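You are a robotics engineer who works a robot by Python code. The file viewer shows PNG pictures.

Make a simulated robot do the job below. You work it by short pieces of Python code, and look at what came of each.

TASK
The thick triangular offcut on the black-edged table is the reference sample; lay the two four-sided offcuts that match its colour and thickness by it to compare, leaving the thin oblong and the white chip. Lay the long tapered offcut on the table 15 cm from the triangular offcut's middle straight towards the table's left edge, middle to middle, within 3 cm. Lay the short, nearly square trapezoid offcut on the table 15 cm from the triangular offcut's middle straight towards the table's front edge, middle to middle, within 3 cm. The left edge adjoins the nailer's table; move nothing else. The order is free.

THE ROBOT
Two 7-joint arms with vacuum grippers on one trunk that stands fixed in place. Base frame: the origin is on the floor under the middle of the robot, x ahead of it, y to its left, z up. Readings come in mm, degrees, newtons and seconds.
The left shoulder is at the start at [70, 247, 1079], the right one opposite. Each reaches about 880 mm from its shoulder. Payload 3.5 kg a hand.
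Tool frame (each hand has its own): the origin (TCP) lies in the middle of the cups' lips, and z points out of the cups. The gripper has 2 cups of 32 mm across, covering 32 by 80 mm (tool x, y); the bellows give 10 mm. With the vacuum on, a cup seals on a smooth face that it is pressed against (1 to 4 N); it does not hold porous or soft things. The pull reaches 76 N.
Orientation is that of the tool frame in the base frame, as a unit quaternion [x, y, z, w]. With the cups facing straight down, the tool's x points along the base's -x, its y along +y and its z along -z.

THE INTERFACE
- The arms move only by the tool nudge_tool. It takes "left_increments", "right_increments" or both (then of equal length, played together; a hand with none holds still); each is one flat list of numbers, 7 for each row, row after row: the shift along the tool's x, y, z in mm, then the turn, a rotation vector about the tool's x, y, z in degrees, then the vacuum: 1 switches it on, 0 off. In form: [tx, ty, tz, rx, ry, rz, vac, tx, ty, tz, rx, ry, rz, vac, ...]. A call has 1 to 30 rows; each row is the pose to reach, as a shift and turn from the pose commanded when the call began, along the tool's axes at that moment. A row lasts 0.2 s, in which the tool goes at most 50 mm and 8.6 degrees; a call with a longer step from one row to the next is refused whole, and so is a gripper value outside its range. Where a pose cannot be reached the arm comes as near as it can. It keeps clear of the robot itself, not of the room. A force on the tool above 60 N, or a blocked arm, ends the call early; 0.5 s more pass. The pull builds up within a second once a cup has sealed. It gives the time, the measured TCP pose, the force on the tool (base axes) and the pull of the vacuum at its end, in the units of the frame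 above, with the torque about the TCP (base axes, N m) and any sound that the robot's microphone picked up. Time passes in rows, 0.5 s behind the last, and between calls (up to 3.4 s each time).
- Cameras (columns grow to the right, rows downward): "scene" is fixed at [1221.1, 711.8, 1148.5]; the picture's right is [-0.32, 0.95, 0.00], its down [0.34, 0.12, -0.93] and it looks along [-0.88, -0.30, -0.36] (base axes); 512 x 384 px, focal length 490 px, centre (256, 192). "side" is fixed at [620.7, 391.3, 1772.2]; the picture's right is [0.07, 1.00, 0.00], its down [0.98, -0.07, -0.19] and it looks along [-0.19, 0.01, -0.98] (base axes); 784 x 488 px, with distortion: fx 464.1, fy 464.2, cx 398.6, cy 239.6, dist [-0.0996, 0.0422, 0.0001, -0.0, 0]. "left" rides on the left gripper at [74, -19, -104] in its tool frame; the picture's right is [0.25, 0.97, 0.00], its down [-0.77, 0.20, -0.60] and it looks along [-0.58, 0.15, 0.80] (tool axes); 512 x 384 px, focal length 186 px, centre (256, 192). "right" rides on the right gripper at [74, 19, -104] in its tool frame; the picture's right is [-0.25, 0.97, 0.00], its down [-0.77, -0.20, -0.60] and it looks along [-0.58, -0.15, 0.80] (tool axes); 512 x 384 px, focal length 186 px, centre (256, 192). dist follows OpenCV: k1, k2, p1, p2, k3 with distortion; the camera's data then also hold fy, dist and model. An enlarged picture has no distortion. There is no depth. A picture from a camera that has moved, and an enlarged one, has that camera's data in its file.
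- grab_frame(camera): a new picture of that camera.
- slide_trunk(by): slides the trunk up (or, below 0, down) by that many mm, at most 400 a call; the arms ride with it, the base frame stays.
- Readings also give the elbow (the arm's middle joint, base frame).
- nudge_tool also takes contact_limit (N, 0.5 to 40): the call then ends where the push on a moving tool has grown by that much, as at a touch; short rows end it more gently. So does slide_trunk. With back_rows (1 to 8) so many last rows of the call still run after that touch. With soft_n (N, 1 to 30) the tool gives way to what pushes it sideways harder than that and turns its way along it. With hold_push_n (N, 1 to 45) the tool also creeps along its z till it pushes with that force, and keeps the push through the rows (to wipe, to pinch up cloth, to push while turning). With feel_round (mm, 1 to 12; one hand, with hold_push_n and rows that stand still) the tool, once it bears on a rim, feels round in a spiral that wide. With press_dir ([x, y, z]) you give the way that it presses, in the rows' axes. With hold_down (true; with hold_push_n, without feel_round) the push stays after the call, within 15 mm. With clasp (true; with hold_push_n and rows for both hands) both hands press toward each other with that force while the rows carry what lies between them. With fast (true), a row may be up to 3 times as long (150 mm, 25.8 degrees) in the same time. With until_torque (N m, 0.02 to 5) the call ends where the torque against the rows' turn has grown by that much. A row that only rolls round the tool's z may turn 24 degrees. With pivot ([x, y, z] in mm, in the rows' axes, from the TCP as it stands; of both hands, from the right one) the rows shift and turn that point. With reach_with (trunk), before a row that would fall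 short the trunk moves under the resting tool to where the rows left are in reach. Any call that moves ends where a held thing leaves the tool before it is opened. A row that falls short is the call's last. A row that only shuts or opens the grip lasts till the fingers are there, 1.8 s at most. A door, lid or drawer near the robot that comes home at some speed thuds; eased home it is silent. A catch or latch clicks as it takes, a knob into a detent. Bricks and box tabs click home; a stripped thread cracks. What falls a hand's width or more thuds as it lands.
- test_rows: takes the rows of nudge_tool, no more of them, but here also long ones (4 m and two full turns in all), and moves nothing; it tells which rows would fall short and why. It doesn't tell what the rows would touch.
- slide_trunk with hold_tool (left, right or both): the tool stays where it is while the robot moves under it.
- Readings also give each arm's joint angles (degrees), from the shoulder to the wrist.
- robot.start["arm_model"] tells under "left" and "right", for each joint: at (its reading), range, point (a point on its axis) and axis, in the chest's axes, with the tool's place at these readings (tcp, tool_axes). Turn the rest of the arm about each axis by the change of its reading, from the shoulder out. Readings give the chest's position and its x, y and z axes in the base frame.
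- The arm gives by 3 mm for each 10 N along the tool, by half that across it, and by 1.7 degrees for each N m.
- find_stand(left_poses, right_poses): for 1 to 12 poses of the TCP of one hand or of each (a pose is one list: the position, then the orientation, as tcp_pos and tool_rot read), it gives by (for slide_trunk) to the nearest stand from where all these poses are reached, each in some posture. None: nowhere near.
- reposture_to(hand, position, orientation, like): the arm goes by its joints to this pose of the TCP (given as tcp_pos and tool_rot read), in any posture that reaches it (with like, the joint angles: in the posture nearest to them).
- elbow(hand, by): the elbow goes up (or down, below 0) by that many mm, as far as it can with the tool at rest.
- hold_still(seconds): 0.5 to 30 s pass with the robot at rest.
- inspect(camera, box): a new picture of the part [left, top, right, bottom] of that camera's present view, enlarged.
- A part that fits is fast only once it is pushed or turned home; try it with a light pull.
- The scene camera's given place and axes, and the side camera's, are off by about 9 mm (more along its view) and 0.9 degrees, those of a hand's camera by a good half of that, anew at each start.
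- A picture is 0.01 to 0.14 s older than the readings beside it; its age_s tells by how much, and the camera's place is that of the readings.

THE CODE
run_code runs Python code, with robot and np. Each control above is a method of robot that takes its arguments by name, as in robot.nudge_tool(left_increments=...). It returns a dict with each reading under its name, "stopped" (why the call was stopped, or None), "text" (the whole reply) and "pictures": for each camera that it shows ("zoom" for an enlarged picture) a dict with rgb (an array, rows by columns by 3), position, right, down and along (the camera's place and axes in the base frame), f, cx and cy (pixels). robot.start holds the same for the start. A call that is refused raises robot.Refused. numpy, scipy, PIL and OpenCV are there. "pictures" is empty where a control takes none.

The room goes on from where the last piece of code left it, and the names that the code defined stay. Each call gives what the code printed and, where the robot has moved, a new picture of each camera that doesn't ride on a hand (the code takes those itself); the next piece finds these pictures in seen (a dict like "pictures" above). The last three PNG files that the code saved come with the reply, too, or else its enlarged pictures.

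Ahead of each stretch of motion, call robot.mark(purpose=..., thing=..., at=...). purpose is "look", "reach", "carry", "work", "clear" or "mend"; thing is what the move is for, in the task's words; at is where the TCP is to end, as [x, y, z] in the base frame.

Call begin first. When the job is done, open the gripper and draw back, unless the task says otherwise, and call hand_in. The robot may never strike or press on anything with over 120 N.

Request:
begin()

```text
The code runs in /workdir/runs/start0.
clock: 0.0
left_tcp_pos: [194.1, 624.5, 1049.7]
left_tool_rot: [0.0, 1.0, 0.0, 0.0]
left_wrist_force: [1.2, -0.2, 0.3]
left_wrist_torque: [-0.01, -0.02, 0.0]
left_pull: 0.1
left_joint angles: [145.0, 12.2, -100.2, 111.1, -59.3, -46.2, -51.8]
left_elbow: [263.2, 353.4, 1362.7]
right_tcp_pos: [380.4, 78.0, 1084.6]
right_tool_rot: [-0.001, 1.0, 0.0, 0.0]
right_wrist_force: [-0.1, -0.6, 0.3]
right_wrist_torque: [-0.02, 0.0, 0.01]
right_pull: 0.0
right_joint angles: [145.4, -4.1, 76.2, 95.7, 62.9, -52.9, 16.2]
right_elbow: [278.8, -192.3, 1367.4]
trunk travel left (down, up): [-575.0, 265.0]
chest position: [0.1, -0.5, 1080.4]
chest axes: [[1.0, 0.0004, -0.0001], [-0.0004, 1.0, -0.0002], [0.0001, 0.0002, 1.0]]
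at 0 s; pictures: scene, side
```

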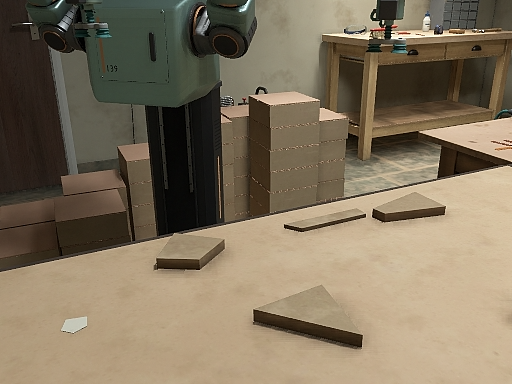

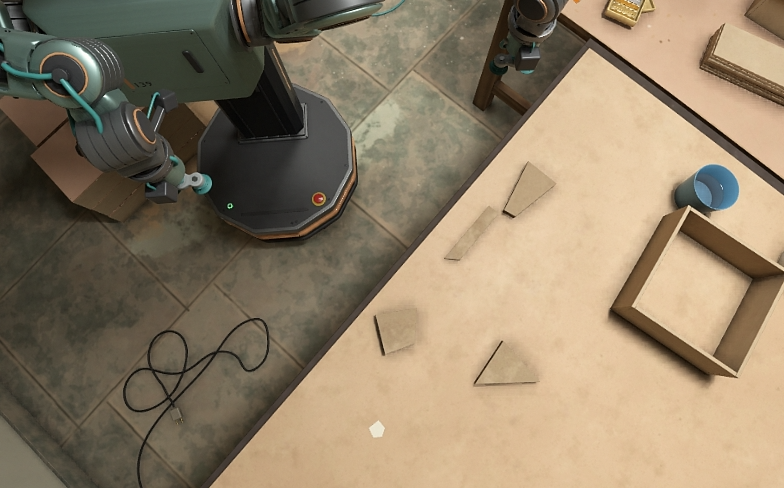

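```python
import numpy as np, cv2, json
from PIL import Image
s=robot.start
for k,v in s.items():
    if k=='pictures':
        for c,p in v.items():
            print(c,{kk:(vv if kk!='rgb' else vv.shape) for kk,vv in p.items()})
    else: print(k,v)
for c,p in s['pictures'].items():
    Image.fromarray(p['rgb']).resize((p['rgb'].shape[1]*2,p['rgb'].shape[0]*2),Image.LANCZOS).save(f'{c}_0.png')
```

```text
stopped None
text clock: 0.0
left_tcp_pos: [194.1, 624.5, 1049.7]
left_tool_rot: [0.0, 1.0, 0.0, 0.0]
left_wrist_force: [1.2, -0.2, 0.3]
left_wrist_torque: [-0.01, -0.02, 0.0]
left_pull: 0.1
left_joint angles: [145.0, 12.2, -100.2, 111.1, -59.3, -46.2, -51.8]
left_elbow: [263.2, 353.4, 1362.7]
right_tcp_pos: [380.4, 78.0, 1084.6]
right_tool_rot: [-0.001, 1.0, 0.0, 0.0]
right_wrist_force: [-0.1, -0.6, 0.3]
right_wrist_torque: [-0.02, 0.0, 0.01]
right_pull: 0.0
right_joint angles: [145.4, -4.1, 76.2, 95.7, 62.9, -52.9, 16.2]
right_elbow: [278.8, -192.3, 1367.4]
trunk travel left (down, up): [-575.0, 265.0]
chest position: [0.1, -0.5, 1080.4]
chest axes: [[1.0, 0.0004, -0.0001], [-0.0004, 1.0, -0.0002], [0.0001, 0.0002, 1.0]]
clock 0.0
left_tcp_pos [194.1, 624.5, 1049.7]
left_tool_rot [0.0, 1.0, 0.0, 0.0]
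left_wrist_force [1.2, -0.2, 0.3]
left_wrist_torque [-0.01, -0.02, 0.0]
left_pull 0.1
left_joint angles [145.0, 12.2, -100.2, 111.1, -59.3, -46.2, -51.8]
left_elbow [263.2, 353.4, 1362.7]
right_tcp_pos [380.4, 78.0, 1084.6]
right_tool_rot [-0.001, 1.0, 0.0, 0.0]
right_wrist_force [-0.1, -0.6, 0.3]
right_wrist_torque [-0.02, 0.0, 0.01]
right_pull 0.0
right_joint angles [145.4, -4.1, 76.2, 95.7, 62.9, -52.9, 16.2]
right_elbow [278.8, -192.3, 1367.4]
trunk travel left (down, up) [-575.0, 265.0]
chest position [0.1, -0.5, 1080.4]
chest axes [[1.0, 0.0004, -0.0001], [-0.0004, 1.0, -0.0002], [0.0001, 0.0002, 1.0]]
scene {'position': array([1221.1,  711.8, 1148.5]), 'right': array([-0.3244,  0.9459,  0.    ]), 'down': array([ 0.3439,  0.118 , -0.9316]), 'along': array([-0.8812, -0.3022, -0.3636]), 'f': 489.8, 'cx': 256.0, 'cy': 192.0, 'age_s': 0.064, 'rgb': (384, 512, 3)}
right {'position': array([ 305.3,   96.7, 1186.8]), 'right': array([ 0.2513,  0.9679, -0.001 ]), 'down': array([ 0.7722, -0.1999,  0.603 ]), 'along': array([ 0.5835, -0.1523, -0.7977]), 'f': 186.3, 'cx': 256.0, 'cy': 192.0, 'age_s': 0.033, 'rgb': (384, 512, 3)}
left {'position': array([ 122.1,  604.7, 1155.4]), 'right': array([-0.2516,  0.9678, -0.0013]), 'down': array([0.7707, 0.2011, 0.6046]), 'along': array([ 0.5854,  0.1512, -0.7965]), 'f': 186.3, 'cx': 256.0, 'cy': 192.0, 'age_s': 0.041, 'rgb': (384, 512, 3)}
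side {'position': array([ 620.7,  391.3, 1772.2]), 'right': array([0.0735, 0.9973, 0.    ]), 'down': array([ 0.9787, -0.0721, -0.1923]), 'along': array([-0.1918,  0.0141, -0.9813]), 'f': 464.1, 'cx': 398.6, 'cy': 239.6, 'fy': 464.2, 'dist': array([-0.0996,  0.0422,  0.0001, -0.    ,  0.    ]), 'model': 'radial', 'age_s': 0.084, 'rgb': (488, 784, 3)}
arm_model {'left': {'at': [145.01, 12.2, -100.18, 111.14, -59.31, -46.21, -51.84], 'range': [[-66.0, 170.0], [-23.0, 147.0], [-147.0, 147.0], [2.0, 144.0], [-84.0, 84.0], [-115.0, 115.0], [-172.0, 172.0]], 'point': [[69.9, 174.0, 0.1], [69.9, 246.5, 0.1], [129.9, 269.1, 86.0], [261.9, 351.8, 284.1], [160.4, 579.0, 216.1], [195.0, 623.1, 162.4], [195.0, 623.1, 107.4]], 'axis': [[0.0, -1.0, -0.0002], [-0.8193, -0.0001, 0.5734], [-0.5604, -0.2112, -0.8008], [-0.785, -0.1728, 0.5949], [0.4275, 0.5439, 0.7221], [0.7863, -0.6179, 0.0], [-0.0001, -0.0003, 1.0]], 'slides': [False, False, False, False, False, False, False], 'tcp': [195.1, 623.1, -27.6], 'tool_axes': [[-1.0, 0.0, -0.0001], [0.0, 1.0, 0.0003], [0.0001, 0.0003, -1.0]]}, 'right': {'at': [145.4, -4.13, 76.17, 95.74, 62.92, -52.89, 16.19], 'range': [[-66.0, 170.0], [-23.0, 147.0], [-147.0, 147.0], [2.0, 144.0], [-84.0, 84.0], [-115.0, 115.0], [-172.0, 172.0]], 'point': [[69.9, -174.4, 0.0], [69.9, -246.9, 0.0], [130.6, -239.3, 88.0], [277.1, -191.2, 287.3], [320.6, 58.9, 241.9], [380.1, 76.3, 195.1], [380.1, 76.3, 140.1]], 'axis': [[0.0, -1.0, -0.0002], [0.8232, 0.0001, -0.5678], [0.5663, 0.0718, 0.8211], [-0.8091, 0.2382, 0.5372], [-0.5792, -0.1683, -0.7976], [0.2797, -0.9601, -0.0005], [0.0002, 0.0006, -1.0]], 'slides': [False, False, False, False, False, False, False], 'tcp': [380.1, 76.4, 5.1], 'tool_axes': [[-1.0, -0.0009, -0.0002], [-0.0009, 1.0, 0.0006], [0.0002, 0.0006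, -1.0]]}}
at 0 s; pictures: right_0.png, left_0.png, side_0.png
```

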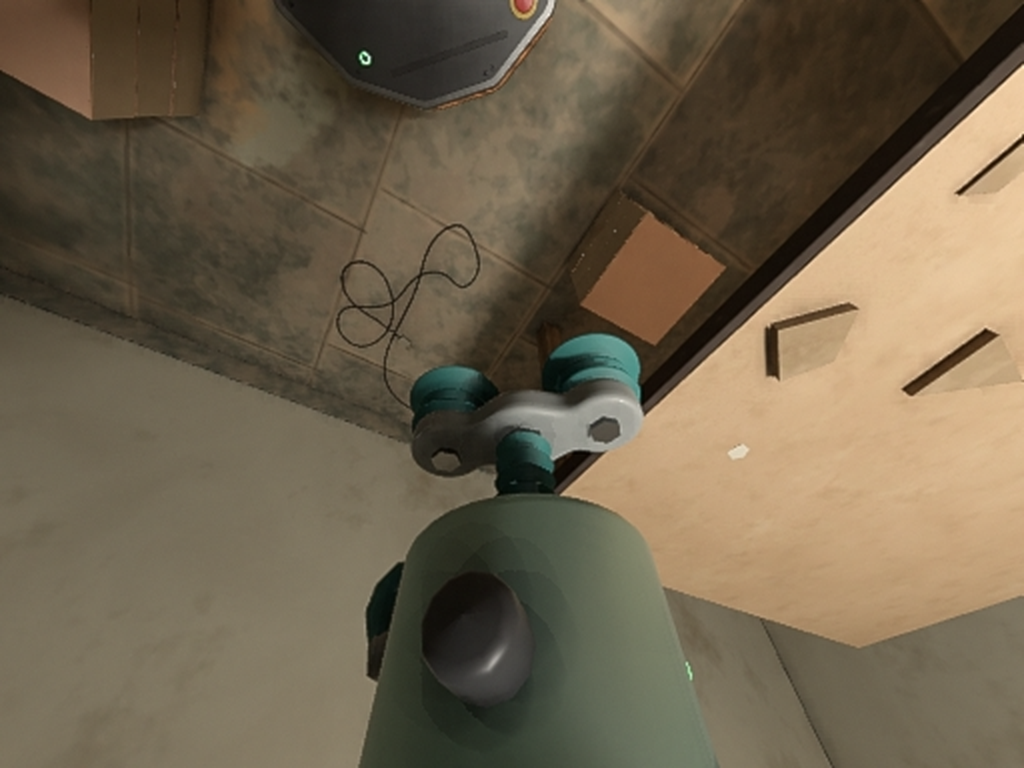

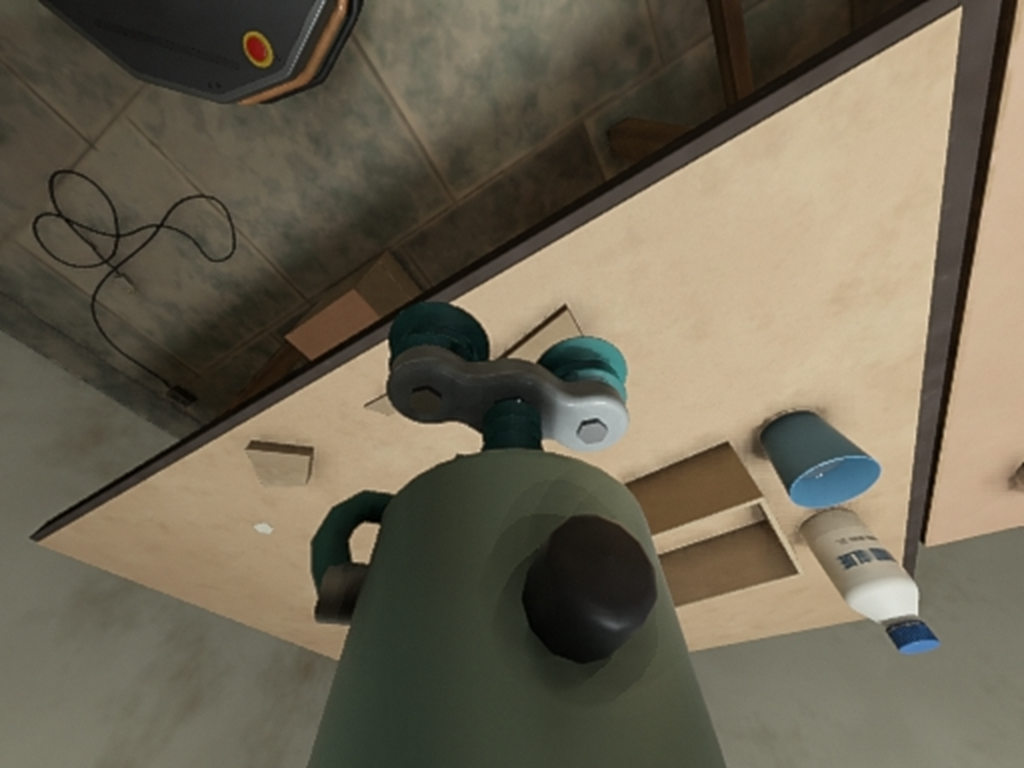

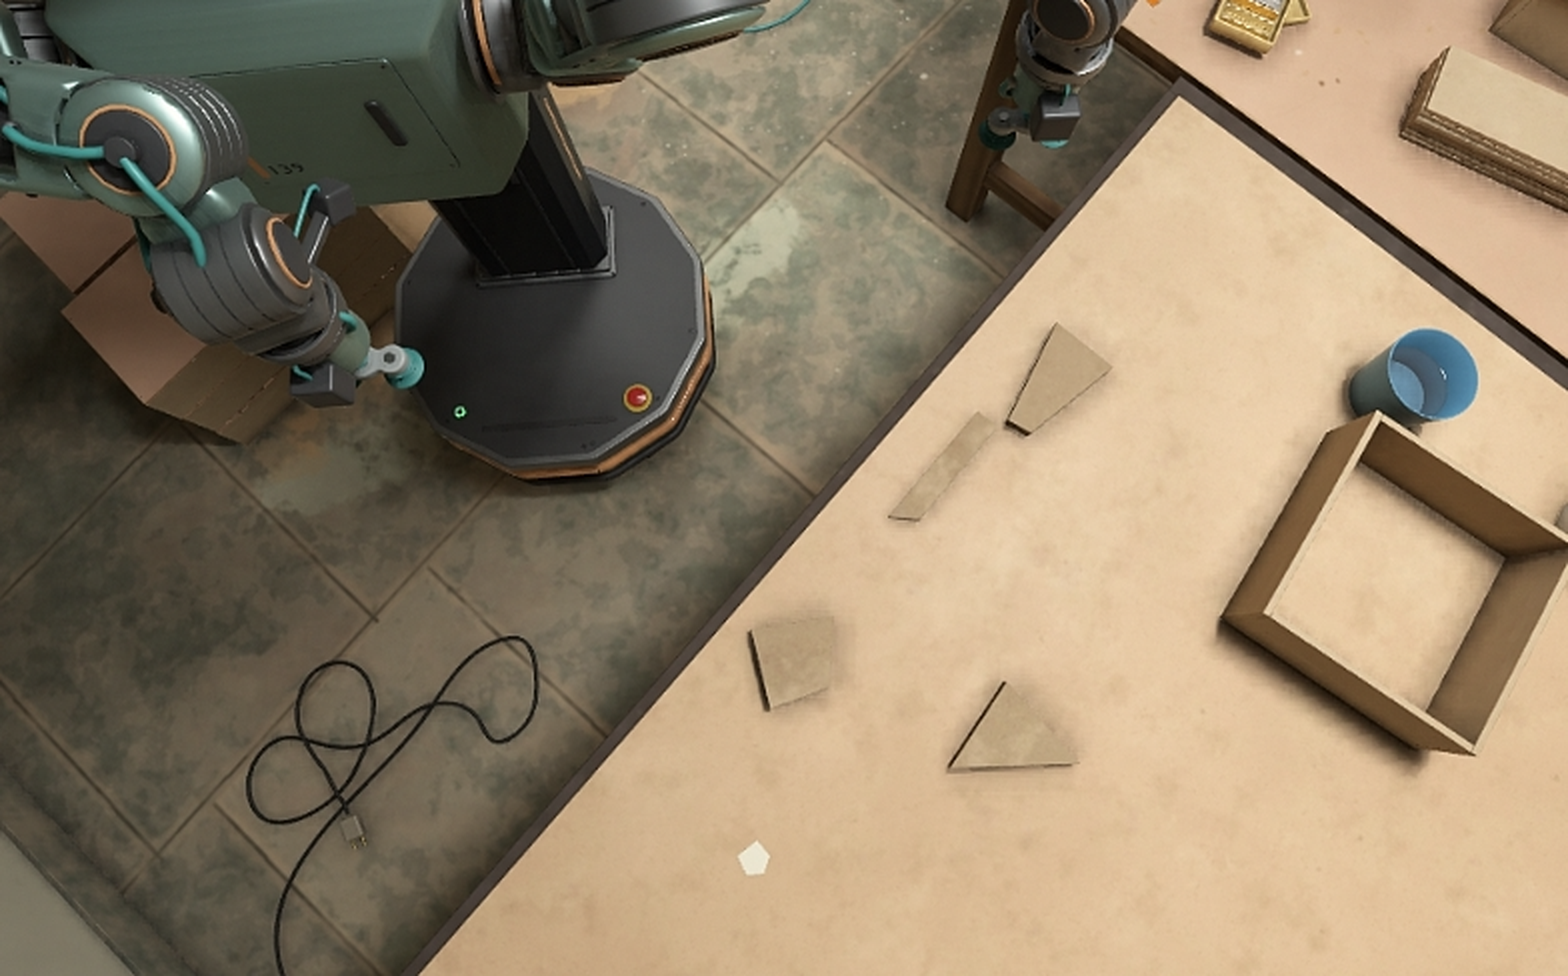

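```python
Z={}
def zoom(cam,box,name):
    r=robot.inspect(camera=cam,box=box)
    p=r['pictures']['zoom']; Z[name]=p
    Image.fromarray(p['rgb']).save(name+'.png')
    print(name,{kk:(vv if kk!='rgb' else vv.shape) for kk,vv in p.items()})
    return p
zoom('side',[460,320,556,400],'s_tri')
zoom('side',[350,290,446,370],'s_sq')
zoom('side',[480,150,576,230],'s_tap')
```

```text
s_tri {'position': array([ 620.7,  391.3, 1772.2]), 'right': array([0.0735, 0.9973, 0.    ]), 'down': array([ 0.9787, -0.0721, -0.1923]), 'along': array([-0.1918,  0.0141, -0.9813]), 'f': 2724.2, 'cx': -261.4, 'cy': -474.2, 'age_s': 0.084, 'rgb': (488, 784, 3)}
s_sq {'position': array([ 620.7,  391.3, 1772.2]), 'right': array([0.0735, 0.9973, 0.    ]), 'down': array([ 0.9787, -0.0721, -0.1923]), 'along': array([-0.1918,  0.0141, -0.9813]), 'f': 2794.4, 'cx': 395.6, 'cy': -303.8, 'age_s': 0.084, 'rgb': (488, 784, 3)}
s_tap {'position': array([ 620.7,  391.3, 1772.2]), 'right': array([0.0735, 0.9973, 0.    ]), 'down': array([ 0.9787, -0.0721, -0.1923]), 'along': array([-0.1918,  0.0141, -0.9813]), 'f': 2779.5, 'cx': -393.1, 'cy': 546.2, 'age_s': 0.084, 'rgb': (488, 784, 3)}
at 0 s; pictures: s_tri.png, s_sq.png, s_tap.png
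```

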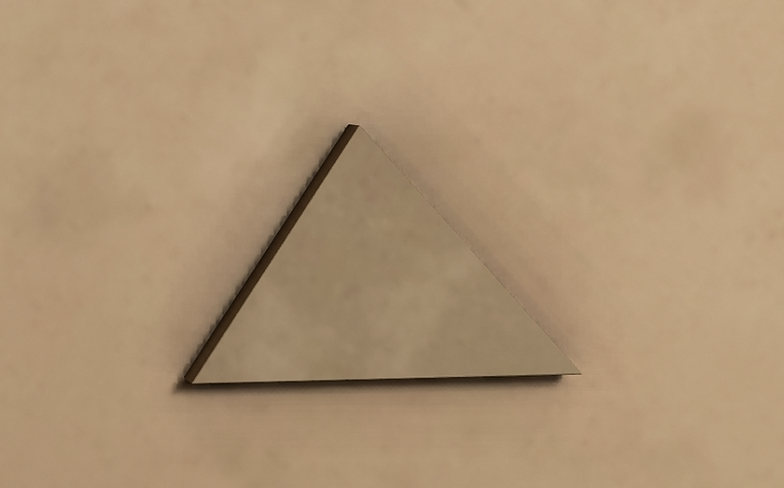

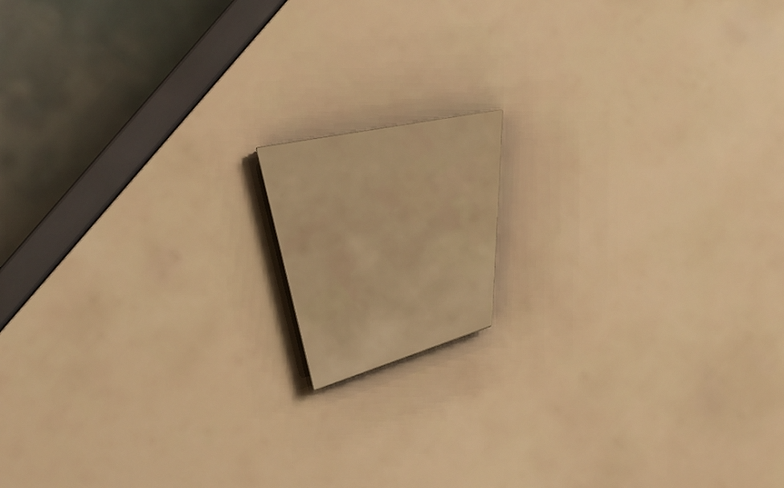

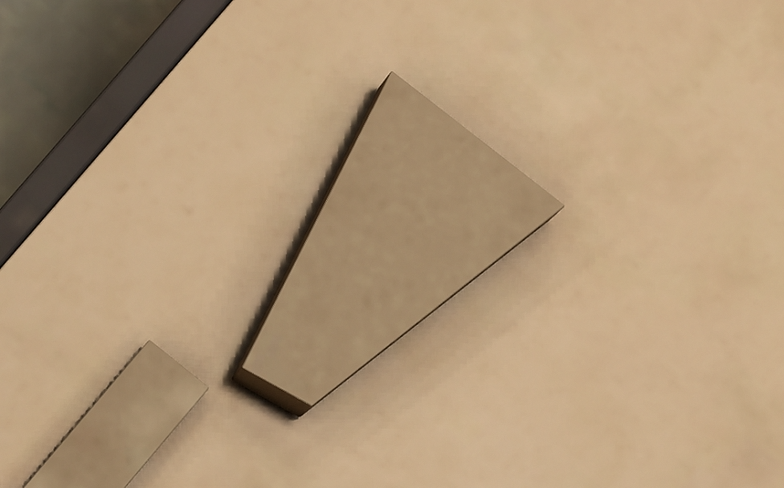

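```python
zoom('scene',[240,265,376,367],'c_tri')
zoom('scene',[140,215,240,290],'c_sq')
zoom('scene',[355,170,455,245],'c_tap')
```

```text
c_tri {'position': array([1221.1,  711.8, 1148.5]), 'right': array([-0.3244,  0.9459,  0.    ]), 'down': array([ 0.3439,  0.118 , -0.9316]), 'along': array([-0.8812, -0.3022, -0.3636]), 'f': 1844.0, 'cx': 60.2, 'cy': -274.8, 'age_s': 0.064, 'rgb': (384, 512, 3)}
c_sq {'position': array([1221.1,  711.8, 1148.5]), 'right': array([-0.3244,  0.9459,  0.    ]), 'down': array([ 0.3439,  0.118 , -0.9316]), 'along': array([-0.8812, -0.3022, -0.3636]), 'f': 2507.8, 'cx': 593.9, 'cy': -117.8, 'age_s': 0.064, 'rgb': (384, 512, 3)}
c_tap {'position': array([1221.1,  711.8, 1148.5]), 'right': array([-0.3244,  0.9459,  0.    ]), 'down': array([ 0.3439,  0.118 , -0.9316]), 'along': array([-0.8812, -0.3022, -0.3636]), 'f': 2507.8, 'cx': -506.9, 'cy': 112.6, 'age_s': 0.064, 'rgb': (384, 512, 3)}
at 0 s; pictures: c_tri.png, c_sq.png, c_tap.png
```

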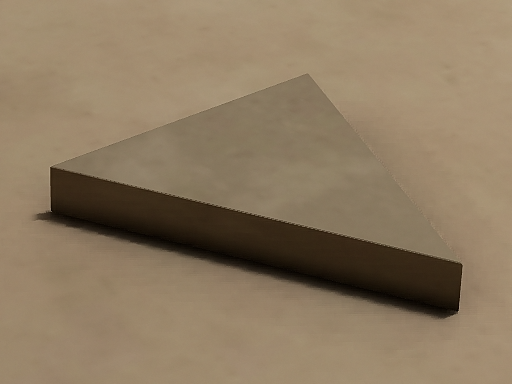

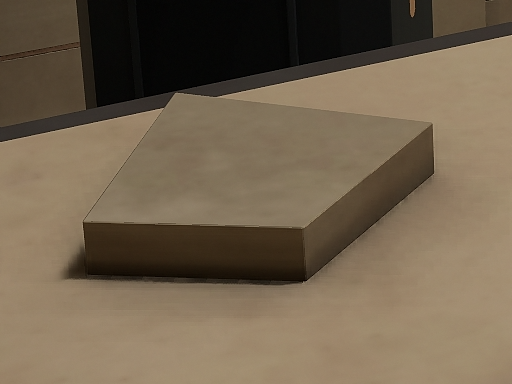

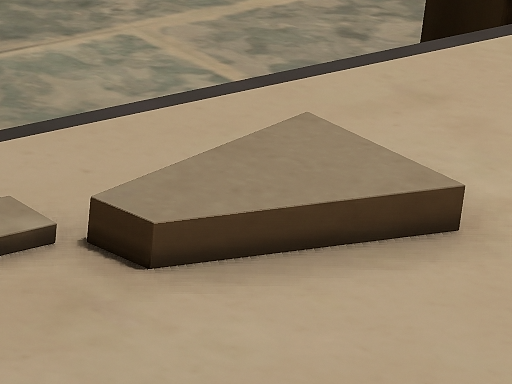

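```python
def ray(p,uv):
    u,v=uv
    if 'dist' in p:
        K=np.array([[p['f'],0,p['cx']],[0,p.get('fy',p['f']),p['cy']],[0,0,1]])
        x,y=cv2.undistortPoints(np.array([[[u,v]]],float),K,np.array(p['dist'],float))[0,0]
    else:
        x=(u-p['cx'])/p['f']; y=(v-p['cy'])/p['f']
    d=np.array(p['along'])+x*np.array(p['right'])+y*np.array(p['down'])
    return np.array(p['position'],float),d/np.linalg.norm(d)
def tri(*obs):
    A=np.zeros((3,3));b=np.zeros(3);rs=[]
    for p,uv in obs:
        o,d=ray(p,uv);M=np.eye(3)-np.outer(d,d);A+=M;b+=M@o;rs.append((o,M))
    X=np.linalg.solve(A,b)
    return X,[round(float(np.linalg.norm(M@(X-o))),1) for o,M in rs]
def onz(p,uv,z):
    o,d=ray(p,uv);return o+d*(z-o[2])/d[2]
def proj(p,X):
    v=np.array(X)-p['position'];x=v@p['right']/(v@p['along']);y=v@p['down']/(v@p['along'])
    if 'dist' in p:
        k=p['dist'];r2=x*x+y*y;f=1+k[0]*r2+k[1]*r2*r2;x*=f;y*=f
    return np.array([p['cx']+p['f']*x,p['cy']+p.get('fy',p['f'])*y])
np.set_printoptions(precision=1,suppress=True)
C={'tri':(['s_tri',[(359,125.5),(192,383),(582,374)]],['c_tri',[(308,73.5),(51,167),(462,263)]]),
'sq':(['s_sq',[(257,148),(503,110),(492,325),(314,389)]],['c_sq',[(176,93),(433,123.5),(304,228.5),(83,222)]]),
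'tap':(['s_tap',[(391,71),(564,206),(312,406),(242,366)]],['c_tap',[(307,112),(465,185),(154,223.5),(91,198)]])}
for n,(a,b) in C.items():
    for ua,ub in zip(a[1],b[1]):
        print(n,*tri((Z[a[0]],ua),(Z[b[0]],ub)))
zoom('right',[370,135,512,241],'r_0')
zoom('left',[105,195,185,275],'l_0')
zoom('side',[540,0,784,152],'s_nail')
```

```text
tri [658.5 609.2 794.5] [2.7, 2.7]
tri [740.4 541.3 793.8] [2.3, 2.3]
tri [747.7 675.5 794.4] [2.1, 2.1]
sq [583.3 348.7 794.6] [3.2, 3.2]
sq [576.7 434.6 794.6] [3.1, 3.1]
sq [649.  424.6 794. ] [2.8, 2.8]
sq [665.6 362.4 793.7] [2.8, 2.8]
tap [271.7 712.3 797.1] [4.4, 4.4]
tap [328.4 768.7 797.2] [4.2, 4.2]
tap [396.3 667.  796.2] [3.7, 3.7]
tap [379.4 643.7 795.7] [3.7, 3.7]
r_0 {'position': array([ 305.3,   96.7, 1186.8]), 'right': array([ 0.3,  1. , -0. ]), 'down': array([ 0.8, -0.2,  0.6]), 'along': array([ 0.6, -0.2, -0.8]), 'f': 671.6, 'cx': -411.0, 'cy': 206.4, 'age_s': 0.033, 'rgb': (384, 512, 3)}
l_0 {'position': array([ 122.1,  604.7, 1155.4]), 'right': array([-0.3,  1. , -0. ]), 'down': array([0.8, 0.2, 0.6]), 'along': array([ 0.6,  0.2, -0.8]), 'f': 894.1, 'cx': 788.8, 'cy': -14.4, 'age_s': 0.041, 'rgb': (384, 512, 3)}
s_nail {'position': array([ 620.7,  391.3, 1772.2]), 'right': array([0.1, 1. , 0. ]), 'down': array([ 1. , -0.1, -0.2]), 'along': array([-0.2,  0. , -1. ]), 'f': 1367.0, 'cx': -421.7, 'cy': 749.5, 'age_s': 0.084, 'rgb': (488, 784, 3)}
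at 0 s; pictures: r_0.png, l_0.png, s_nail.png
```

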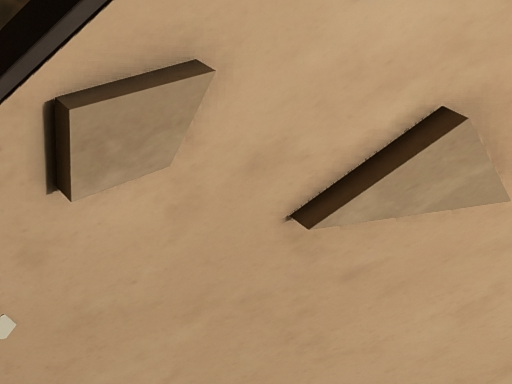

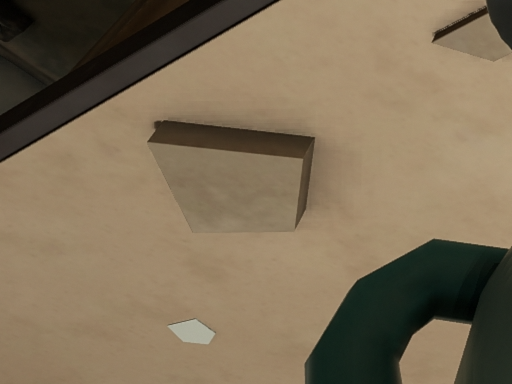

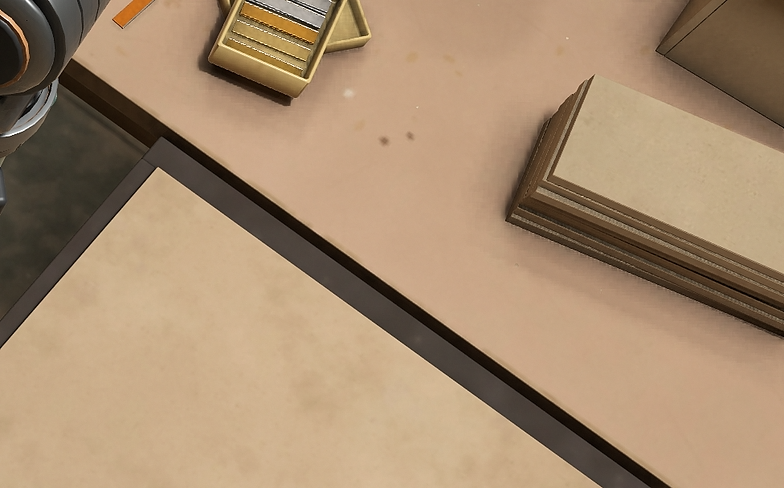

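```python
zoom('scene',[355,15,435,75],'c_lcup')
zoom('scene',[55,5,135,65],'c_rcup')
zoom('side',[140,150,236,220],'s_rcup')
```

```text
c_lcup {'position': array([1221.1,  711.8, 1148.5]), 'right': array([-0.3,  0.9,  0. ]), 'down': array([ 0.3,  0.1, -0.9]), 'along': array([-0.9, -0.3, -0.4]), 'f': 3134.7, 'cx': -633.6, 'cy': 1132.8, 'age_s': 0.064, 'rgb': (384, 512, 3)}
c_rcup {'position': array([1221.1,  711.8, 1148.5]), 'right': array([-0.3,  0.9,  0. ]), 'down': array([ 0.3,  0.1, -0.9]), 'along': array([-0.9, -0.3, -0.4]), 'f': 3134.7, 'cx': 1286.4, 'cy': 1196.8, 'age_s': 0.064, 'rgb': (384, 512, 3)}
s_rcup {'position': array([ 620.7,  391.3, 1772.2]), 'right': array([0.1, 1. , 0. ]), 'down': array([ 1. , -0.1, -0.2]), 'along': array([-0.2,  0. , -1. ]), 'f': 3123.2, 'cx': 1843.9, 'cy': 622.0, 'age_s': 0.084, 'rgb': (488, 784, 3)}
at 0 s; pictures: c_lcup.png, c_rcup.png, s_rcup.png
```

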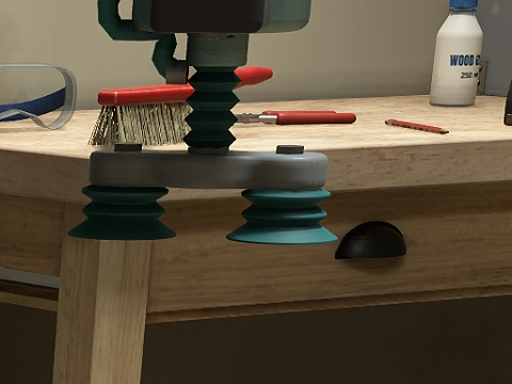

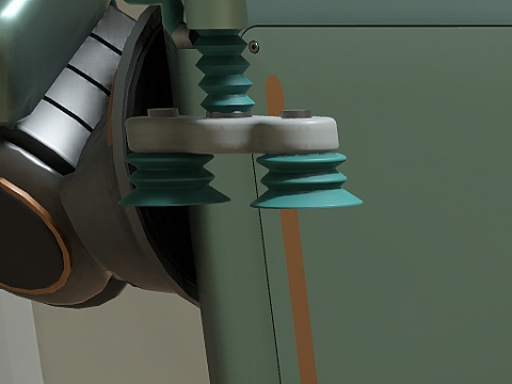

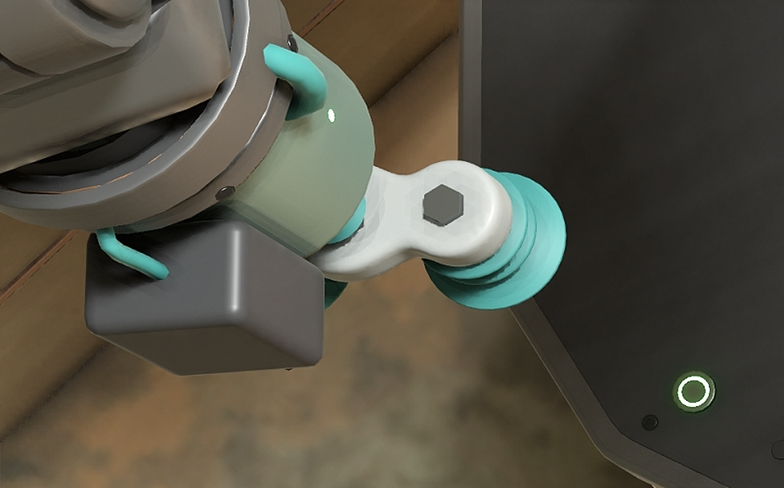

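```python
zoom('side',[470,30,566,100],'s_lcup')
zoom('left',[165,135,325,235],'l_tap')
zoom('left',[400,0,512,84],'l_corner')
```

```text
s_lcup {'position': array([ 620.7,  391.3, 1772.2]), 'right': array([0.1, 1. , 0. ]), 'down': array([ 1. , -0.1, -0.2]), 'along': array([-0.2,  0. , -1. ]), 'f': 3025.1, 'cx': -406.0, 'cy': 1408.3, 'age_s': 0.084, 'rgb': (488, 784, 3)}
l_tap {'position': array([ 122.1,  604.7, 1155.4]), 'right': array([-0.3,  1. , -0. ]), 'down': array([0.8, 0.2, 0.6]), 'along': array([ 0.6,  0.2, -0.8]), 'f': 596.1, 'cx': 291.2, 'cy': 214.4, 'age_s': 0.041, 'rgb': (384, 512, 3)}
l_corner {'position': array([ 122.1,  604.7, 1155.4]), 'right': array([-0.3,  1. , -0. ]), 'down': array([0.8, 0.2, 0.6]), 'along': array([ 0.6,  0.2, -0.8]), 'f': 851.5, 'cx': -658.3, 'cy': 877.7, 'age_s': 0.041, 'rgb': (384, 512, 3)}
at 0 s; pictures: s_lcup.png, l_tap.png, l_corner.png
```

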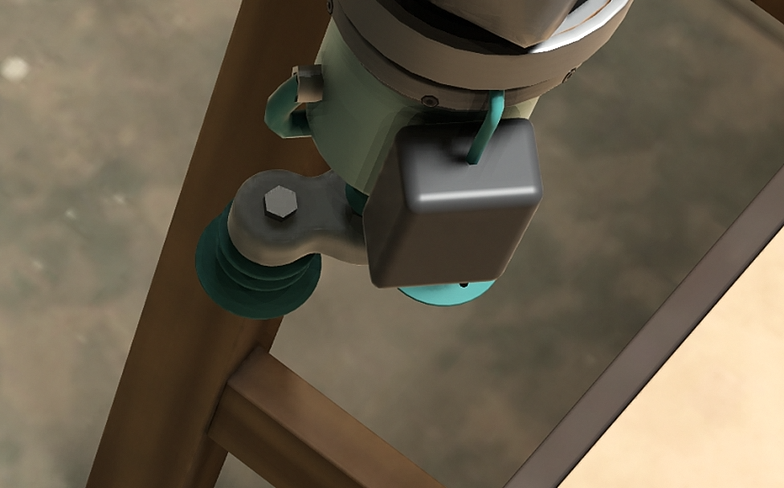

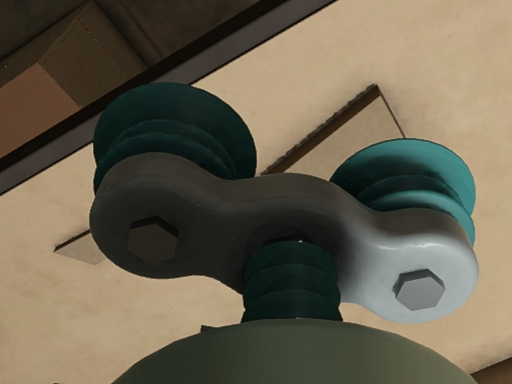

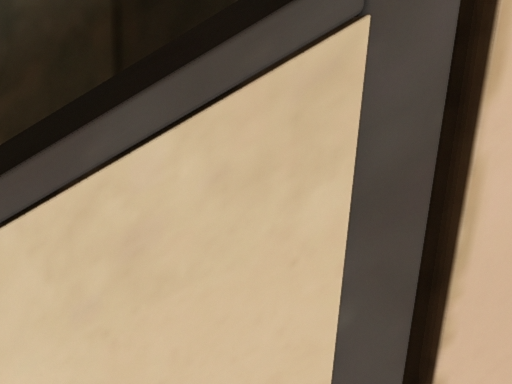

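```python
from scipy.optimize import least_squares
from scipy.spatial.transform import Rotation as Rot
camof=lambda n:{'s':'side','c':'scene','r':'right','l':'left'}[n[0]]
obs=[]
for n,(a,b) in C.items():
    for i,(ua,ub) in enumerate(zip(a[1],b[1])):
        obs+= [(f'{n}{i}',a[0],ua),(f'{n}{i}',b[0],ub)]
obs+=[('sq0','r_0',(70,109.5)),('sq1','r_0',(215,70.5)),('sq2','r_0',(171,166)),('sq3','r_0',(71.5,201.5)),
('tri0','r_0',(468,118)),('tri1','r_0',(309,229.5)),
('sq0','l_0',(148,142)),('sq1','l_0',(303.5,158)),('sq2','l_0',(294.5,231)),('sq3','l_0',(193,232.5)),
('tap0','l_tap',(381.5,92)),('corner','l_corner',(370,15)),('corner','s_nail',(158,167)),
('Lm','c_lcup',(121,236)),('Lp','c_lcup',(282,238.5)),('Rm','c_rcup',(175.5,202.5)),('Rp','c_rcup',(306.5,204.5)),
('Rp','s_rcup',(495,240)),('Lm','s_lcup',(258,258)),('Lp','s_lcup',(444,245)),
('sqb3','c_sq',(86,274)),('sqb2','c_sq',(305,281)),('sqb1','c_sq',(434,172)),('sqb1','l_0',(314.5,138)),('sqb1','r_0',(197,59.5)),
('trib1','c_tri',(51,210)),('trib2','c_tri',(458,310)),('trib1','r_0',(291,216)),('trib0','r_0',(443,106)),
('tapb1','c_tap',(459,230)),('tapb2','c_tap',(150,268)),('tapb3','c_tap',(88,241))]
known={'Lm':[194.1,600.5,1049.7],'Lp':[194.1,648.5,1049.7],'Rm':[380.4,54,1084.6],'Rp':[380.4,102,1084.6]}
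cams=['side','scene','right','left']
names=[f'{n}{i}' for n,(a,b) in C.items() for i in range(len(a[1]))]+['corner']
x0=[0]*24+[795,777]
for n in names:
    o=[(Z[c],uv) for nn,c,uv in obs if nn==n];x0+=list(tri(*o)[0][:2])
def fix(p,d):
    R=Rot.from_rotvec(np.radians(d[3:]));q=dict(p)
    q['position']=p['position']+d[:3]
    for k in('right','down','along'):q[k]=R.apply(p[k])
    return q
def pt(x,n):
    if n in known:return np.array(known[n])
    z=x[24]
    if n=='corner':z=x[25]
    elif n[-2]=='b':n=n[:-2]+n[-1];z=x[25]
    i=names.index(n);return np.array([x[26+2*i],x[27+2*i],z])
def res(x):
    r=[]
    for n,c,uv in obs:
        i=cams.index(camof(c));q=fix(Z[c],x[6*i:6*i+6])
        r+=list((proj(q,pt(x,n))-np.array(uv))/(3 if n in known else 1.2))
    for i,c in enumerate(cams):
        k=1 if i<2 else .55
        r+=list(x[6*i:6*i+3]/(6*k))+list(x[6*i+3:6*i+6]/(.55*k))
    return np.array(r)
sol=least_squares(res,np.array(x0,float));x=sol.x
np.set_printoptions(precision=2,suppress=True)
print(x[:24].reshape(4,6),x[24:26],sol.cost)
r=res(x)
for j,(n,c,uv) in enumerate(obs):
    if np.abs(r[2*j:2*j+2]).max()>1.5:print(n,c,r[2*j:2*j+2])
P={n:np.array([pt(x,f'{n}{i}') for i in range(len(a[1]))]) for n,(a,b) in C.items()}
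def cen(p):
    X,Y=p[:,0],p[:,1];X1,Y1=np.roll(X,-1),np.roll(Y,-1);c=X*Y1-X1*Y
    return np.array([((X+X1)*c).sum(),((Y+Y1)*c).sum()])/(3*c.sum())
for n,p in P.items():print(n,p,cen(p),p.mean(0),np.linalg.norm(p-np.roll(p,-1,0),axis=1))
D={c:x[6*i:6*i+6] for i,c in enumerate(cams)}
F=lambda n:fix(Z[n],D[camof(n)])
zt=x[25];ztop=x[24]
e=[onz(F('s_nail'),(158,167),zt),onz(F('s_tap'),(233,0),zt),onz(F('s_tap'),(0,268),zt),onz(F('s_sq'),(288,0),zt),onz(F('s_sq'),(0,332),zt),onz(fix(s['pictures']['side'],D['side']),(210,487),zt)]
print(np.array(e))
for a in e[1:]:d=a-e[0];print(np.degrees(np.arctan2(d[1],d[0])))
d=onz(F('s_nail'),(602,488),zt)-e[0];print('left edge',np.degrees(np.arctan2(d[1],d[0])))
```

```text
[[ 3.09  2.89 -2.2  -0.09 -0.23 -0.13]
 [ 1.86  0.85  1.73 -0.45 -0.37  0.35]
 [-2.92 -2.7   1.61  0.21  0.01 -0.05]
 [ 7.15  1.33 -1.19  0.47  0.07 -0.02]] [796.55 779.59] 14.984204208430162
tri [[666.53 606.92 796.55]
 [747.94 539.64 796.55]
 [755.17 673.06 796.55]] [723.21 606.54] [723.21 606.54 796.55] [105.62 133.62 110.6 ]
sq [[591.64 347.64 796.55]
 [585.14 433.04 796.55]
 [657.27 423.32 796.55]
 [673.8  361.34 796.55]] [625.12 390.2 ] [626.96 391.34 796.55] [85.64 72.78 64.15 83.29]
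tap [[281.37 708.78 796.55]
 [338.06 764.96 796.55]
 [405.6  663.94 796.55]
 [389.12 640.75 796.55]] [346.36 701.15] [353.54 694.61 796.55] [ 79.82 121.51  28.45 127.42]
[[ -5.16 907.46 779.59]
 [243.22 658.48 779.59]
 [340.89 560.2  779.59]
 [540.46 361.07 779.59]
 [647.17 253.9  779.59]
 [918.16 -15.99 779.59]]
-45.069245490898005
-45.10017222807338
-45.03986046117288
-45.05378766147206
-45.00399812448539
left edge 45.02967224064659
at 0 s; pictures: none, as the robot has not moved
```

```python
from scipy.optimize import minimize
def margin(p,c):
    p=p[:,:2];m=[];ce=p.mean(0)
    for a,b in zip(p,np.roll(p,-1,0)):
        n=np.array([-(b-a)[1],(b-a)[0]]);n/=np.linalg.norm(n)
        if n@(ce-a)<0:n=-n
        m.append(n@(c-a)-16)
    return min(m)
def gm(p,g):
    yv=np.array([-np.sin(np.radians(g[2])),np.cos(np.radians(g[2]))])
    return min(margin(p,g[:2]+24*yv),margin(p,g[:2]-24*yv))
G={}
for n in('tap','sq'):
    r=minimize(lambda g:-gm(P[n],g),[*cen(P[n]),48],method='Nelder-Mead');G[n]=r.x;print(n,r.x,-r.fun,cen(P[n]))
R0=Rot.from_quat([0,1,0,0])
def ori(yaw):return Rot.from_euler('z',yaw,degrees=True)*R0
def pose(p,yaw):return [float(v) for v in p]+[float(v) for v in ori(yaw).as_quat()]
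for nm,p in dict(tap=[346,701,797],sq=[625,390,797],tapT=[617,713,797],tapTup=[617,713,850],sqT=[617,500,797]).items():
    for yaw in(20,46,70):
        print(nm,yaw,robot.find_stand(left_poses=[pose(p,yaw)])['text'])
sd=fix(s['pictures']['side'],D['side'])
print('box',onz(sd,(611,310),zt),onz(sd,(663,217),zt),onz(sd,(710,374),zt))
for z in(860,880,900):print(z,onz(sd,(633,307),z))
```

```text
tap [340.53 700.11  57.72] 8.248243119827155 [346.36 701.15]
sq [627.76 393.34  52.52] 5.599234661701079 [625.12 390.2 ]
tap 20 by: 0.0
tap 46 by: 0.0
tap 70 by: 0.0
sq 20 by: -100.0
sq 46 by: -100.0
sq 70 by: -100.0
tapT 20 by: None
tapT 46 by: None
tapT 70 by: None
tapTup 20 by: None
tapTup 46 by: None
tapTup 70 by: None
sqT 20 by: -100.0
sqT 46 by: -100.0
sqT 70 by: -100.0
box [623.15 852.15 779.59] [ 427.85 1006.8   779.59] [ 777.8  1051.33  779.59]
860 [621.31 861.07 860.  ]
880 [621.36 850.81 880.  ]
900 [621.41 840.55 900.  ]
at 0 s; pictures: scene, side
```

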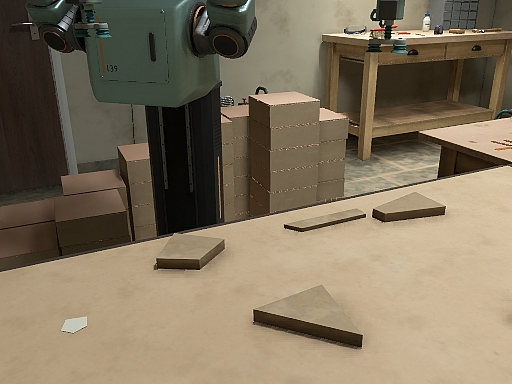

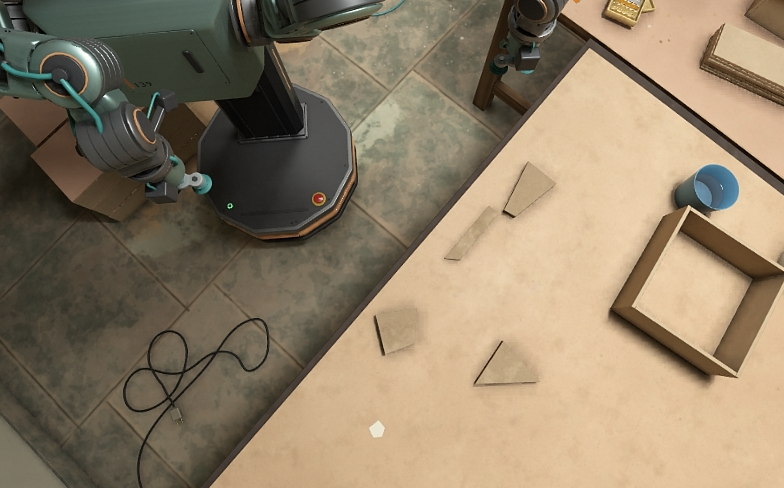

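```python
AM=s['arm_model']['left']
at=np.array(AM['at']);rng=np.array(AM['range']);pts=np.array(AM['point']);axs=np.array(AM['axis']);axs/=np.linalg.norm(axs,axis=1)[:,None]
T0=np.array(AM['tcp']);A0=np.array(AM['tool_axes']).T
def fk(q,allp=False):
    R=np.eye(3);t=np.zeros(3);out=[]
    for i in range(7):
        out.append(R@pts[i]+t)
        Ri=Rot.from_rotvec(axs[i]*np.radians(q[i]-at[i])).as_matrix()
        t=t+R@(pts[i]-Ri@pts[i]);R=R@Ri
    return (R@T0+t,R@A0,np.array(out)) if allp else (R@T0+t,R@A0)
sh=np.array([69.9,246.5]);tgt=np.array([617.1,712.6]);u=(tgt-sh)/np.linalg.norm(tgt-sh);print(np.linalg.norm(tgt-sh),u)
rs=np.random.default_rng(0)
for dz in(-283,-230,-180,-130,-80,-30):
    best=[]
    for k in range(10):
        q0=at if k==0 else rs.uniform(rng[:,0],rng[:,1])
        def f(q):
            p,R=fk(q);return np.r_[(p[:2]-tgt)*[1,1]*.05,(p[2]-dz),R[:2,2]*500,(R[2,2]+1)*500]
        r=least_squares(f,q0,bounds=(rng[:,0]+1,rng[:,1]-1),max_nfev=100)
        p,R=fk(r.x);best.append((r.cost,np.linalg.norm(p[:2]-tgt),r.x))
    print(dz,'from start',best[0][1],best[0][2]);best.sort(key=lambda a:a[0]);print('   best',best[0][1],best[0][2])
for d in(10,20,30,40,50,60,80):
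    p=tgt-u*d
    print(d,robot.find_stand(left_poses=[pose([*p,797],46)])['text'])
```

```text
718.8025111252742 [0.76 0.65]
Traceback (most recent call last):
  File "code9", line 20, in <module>
    r=least_squares(f,q0,bounds=(rng[:,0]+1,rng[:,1]-1),max_nfev=100)
ValueError: Initial guess is outside of provided bounds
at 0 s; pictures: none, as the robot has not moved
```

```python
for dz in(-283,-230,-180,-130,-80,-30):
    best=[]
    for k in range(8):
        q0=at if k==0 else rs.uniform(rng[:,0]+2,rng[:,1]-2)
        def f(q):
            p,R=fk(q);return np.r_[(p[:2]-tgt)*[1,1]*.05,(p[2]-dz),R[:2,2]*500,(R[2,2]+1)*500]
        r=least_squares(f,q0,bounds=(rng[:,0]+1,rng[:,1]-1),max_nfev=100)
        p,R=fk(r.x);best.append((r.cost,np.linalg.norm(p[:2]-tgt),r.x))
    print(dz,'from start',best[0][1],best[0][2]);best.sort(key=lambda a:a[0]);print('   best',best[0][1],best[0][2])
for d in(10,20,30,40,50,60,80):
    p=tgt-u*d
    print(d,robot.find_stand(left_poses=[pose([*p,797],46)])['text'])
```

```text
-283 from start 31.414047883189767 [  86.36   40.38    2.35   10.28   -0.06  -76.96 -170.79]
   best 31.226904026591736 [ 86.36  40.38   2.35  10.28  -0.06 -76.96  28.16]
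-230 from start 26.113571322811378 [ 92.14  40.41  -1.39  10.28  -0.05 -81.36  26.32]
   best 26.113555255400822 [ 92.14  40.41  -1.39  10.28  -0.04 -81.36  24.52]
-180 from start 25.033274182622392 [ 97.55  40.2   -4.9   10.28  -0.16 -85.49  50.33]
   best 25.024045606963565 [ 97.55  40.19  -4.89  10.28  -0.05 -85.49  24.69]
-130 from start 27.54482007401616 [102.91  39.71  -8.32  10.28   0.   -89.63  10.85]
   best 27.54482007401616 [102.91  39.71  -8.32  10.28   0.   -89.63  10.85]
-80 from start 33.7064102307385 [108.21  38.99 -11.68  10.28  -0.04 -93.79  25.58]
   best 33.7064102307385 [108.21  38.99 -11.68  10.28  -0.04 -93.79  25.58]
-30 from start 43.62973103080482 [113.43  38.03 -14.92  10.25  -0.17 -98.01  55.71]
   best 43.61916944337448 [113.44  38.02 -14.94  10.27  -0.05 -98.    11.49]
10 by: None
20 by: None
30 by: None
40 by: None
50 by: None
60 by: -100.0
80 by: -100.0
at 0 s; pictures: scene, side
```

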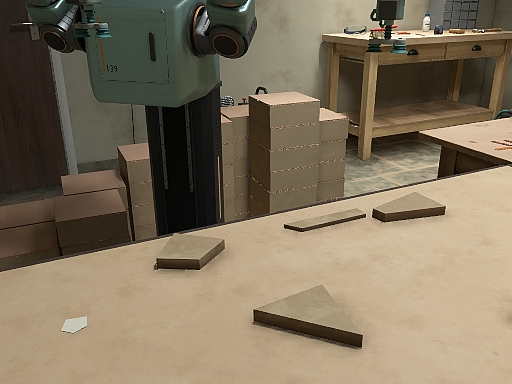

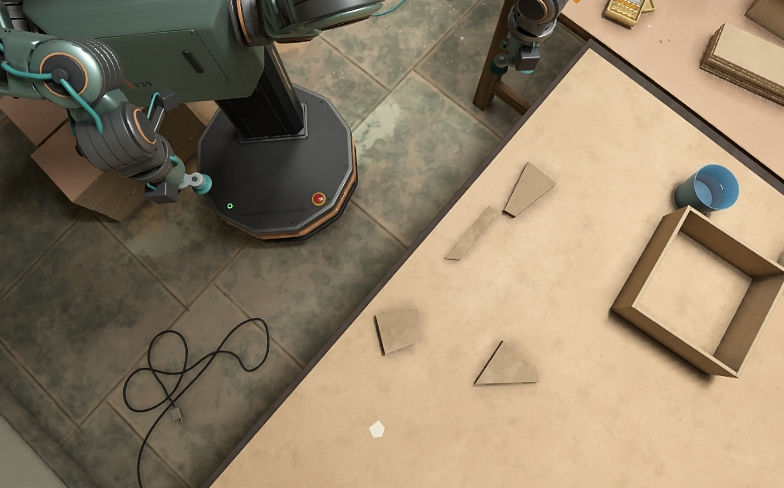

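```python
cur={'p':np.array(s['left_tcp_pos']),'R':Rot.from_quat(s['left_tool_rot'])}
def row(p,R,vac,base=None):
    b=base or cur
    return [float(v) for v in b['R'].inv().apply(np.array(p)-b['p'])]+[float(v) for v in (b['R'].inv()*R).as_rotvec(degrees=True)]+[vac]
def lean(R,deg):  # cups point outward along u
    ax=np.array([u[1],-u[0],0]);return Rot.from_rotvec(ax*np.radians(deg))*R
print(lean(R0,10).apply([0,0,1]))
for yaw in(46,130):
  for d in(0,25,35,45,55):
    p=tgt-u*d
    rows=row([346,701,950],ori(46),0)+row([*p,897],ori(yaw),0)
    print(yaw,d,robot.test_rows(left_increments=rows)['text'])
```

```text
[ 0.13  0.11 -0.98]
46 0 left hand would fall short: row 2 (row 2: the arm is stretched; short by 32.0 mm and 0.0 degrees; no clear posture reaches the last pose from here; it does with the tool turned by [22.0, -21.0, 0.0] degrees about the base axes; with reach_with the robot looks for a place from which the rows are in reach)
46 25 every row is in reach
46 35 every row is in reach
46 45 every row is in reach
46 55 every row is in reach
130 0 left hand would fall short: row 2 (row 2: the arm is stretched; short by 33.0 mm and 9.0 degrees; no clear posture reaches the last pose from here; it does with the tool turned by [19.0, -23.0, 0.0] degrees about the base axes; with reach_with the robot looks for a place from which the rows are in reach)
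130 25 every row is in reach
130 35 every row is in reach
130 45 every row is in reach
130 55 every row is in reach
at 0 s; pictures: scene, side
```

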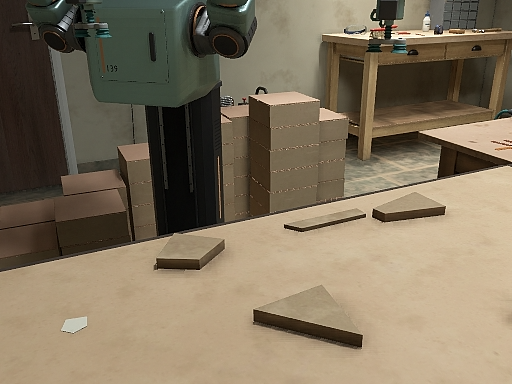

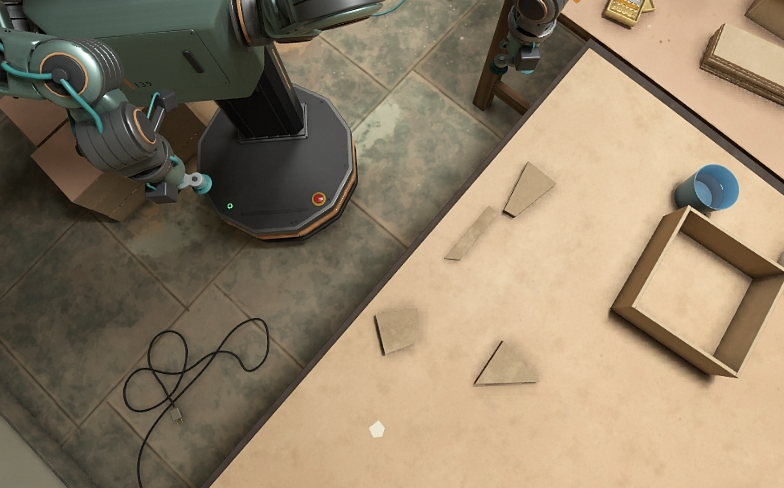

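```python
p=P['tap'][:,:2];W=(p[0]+p[1])/2;N=(p[2]+p[3])/2;ax=(N-W)/np.linalg.norm(N-W)
yawT=np.degrees(np.arctan2(-ax[1],-ax[0]))-90;print(W,N,yawT,(cen(P['tap'])-W)@ax)
for d in(70,74,77,80):
    g=W+ax*d;print(d,g,gm(P['tap'],[*g,yawT]))
for yaw in range(-90,91,10):
    r=minimize(lambda g:-gm(P['sq'],[*g,yaw]),cen(P['sq']),method='Nelder-Mead');print(yaw,r.x,round(-r.fun,1))
g=W+ax*77;T=tgt-u*35
rows=row([*g,950],ori(yawT),0)+row([*g,897],ori(yawT),0)+row([*g,950],ori(yawT),0)+row([*T,940],ori(-45),0)+row([*T,897],ori(-45),0)+row([*(T-u*10),950],ori(-45),0)+row([628,393,950],ori(52),0)+row([628,393,897],ori(52),0)+row([620,503,930],ori(52),0)+row([620,503,897],ori(52),0)
print(robot.test_rows(left_increments=rows)['text'])
```

```text
[309.72 736.87] [397.36 652.35] 46.0371878395259 51.17186660790657
70 [360.1  688.28] 3.196851087753565
74 [362.98 685.5 ] 2.346551205598022
77 [365.14 683.42] 1.708826293981371
80 [367.3  681.33] 1.0711013823647164
-90 [629.72 374.28] 0.1
-80 [629.97 370.55] 0.1
-70 [628.89 374.6 ] 0.1
-60 [627.73 379.17] 0.7
-50 [626.53 384.13] 2.1
-40 [624.41 388.15] 3.0
-30 [619.44 388.58] 1.3
-20 [614.65 389.07] 0.2
-10 [610.18 389.61] -0.3
0 [606.17 390.18] -0.1
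10 [606.85 390.82] 0.1
20 [611.27 391.5 ] 0.4
30 [616.12 392.15] 1.4
40 [621.24 392.75] 3.0
50 [626.49 393.28] 5.0
60 [628.23 389.32] 3.8
70 [628.81 384.01] 2.0
80 [629.31 378.95] 0.7
90 [629.72 374.28] 0.1
every row is in reach
at 0 s; pictures: scene, side
```

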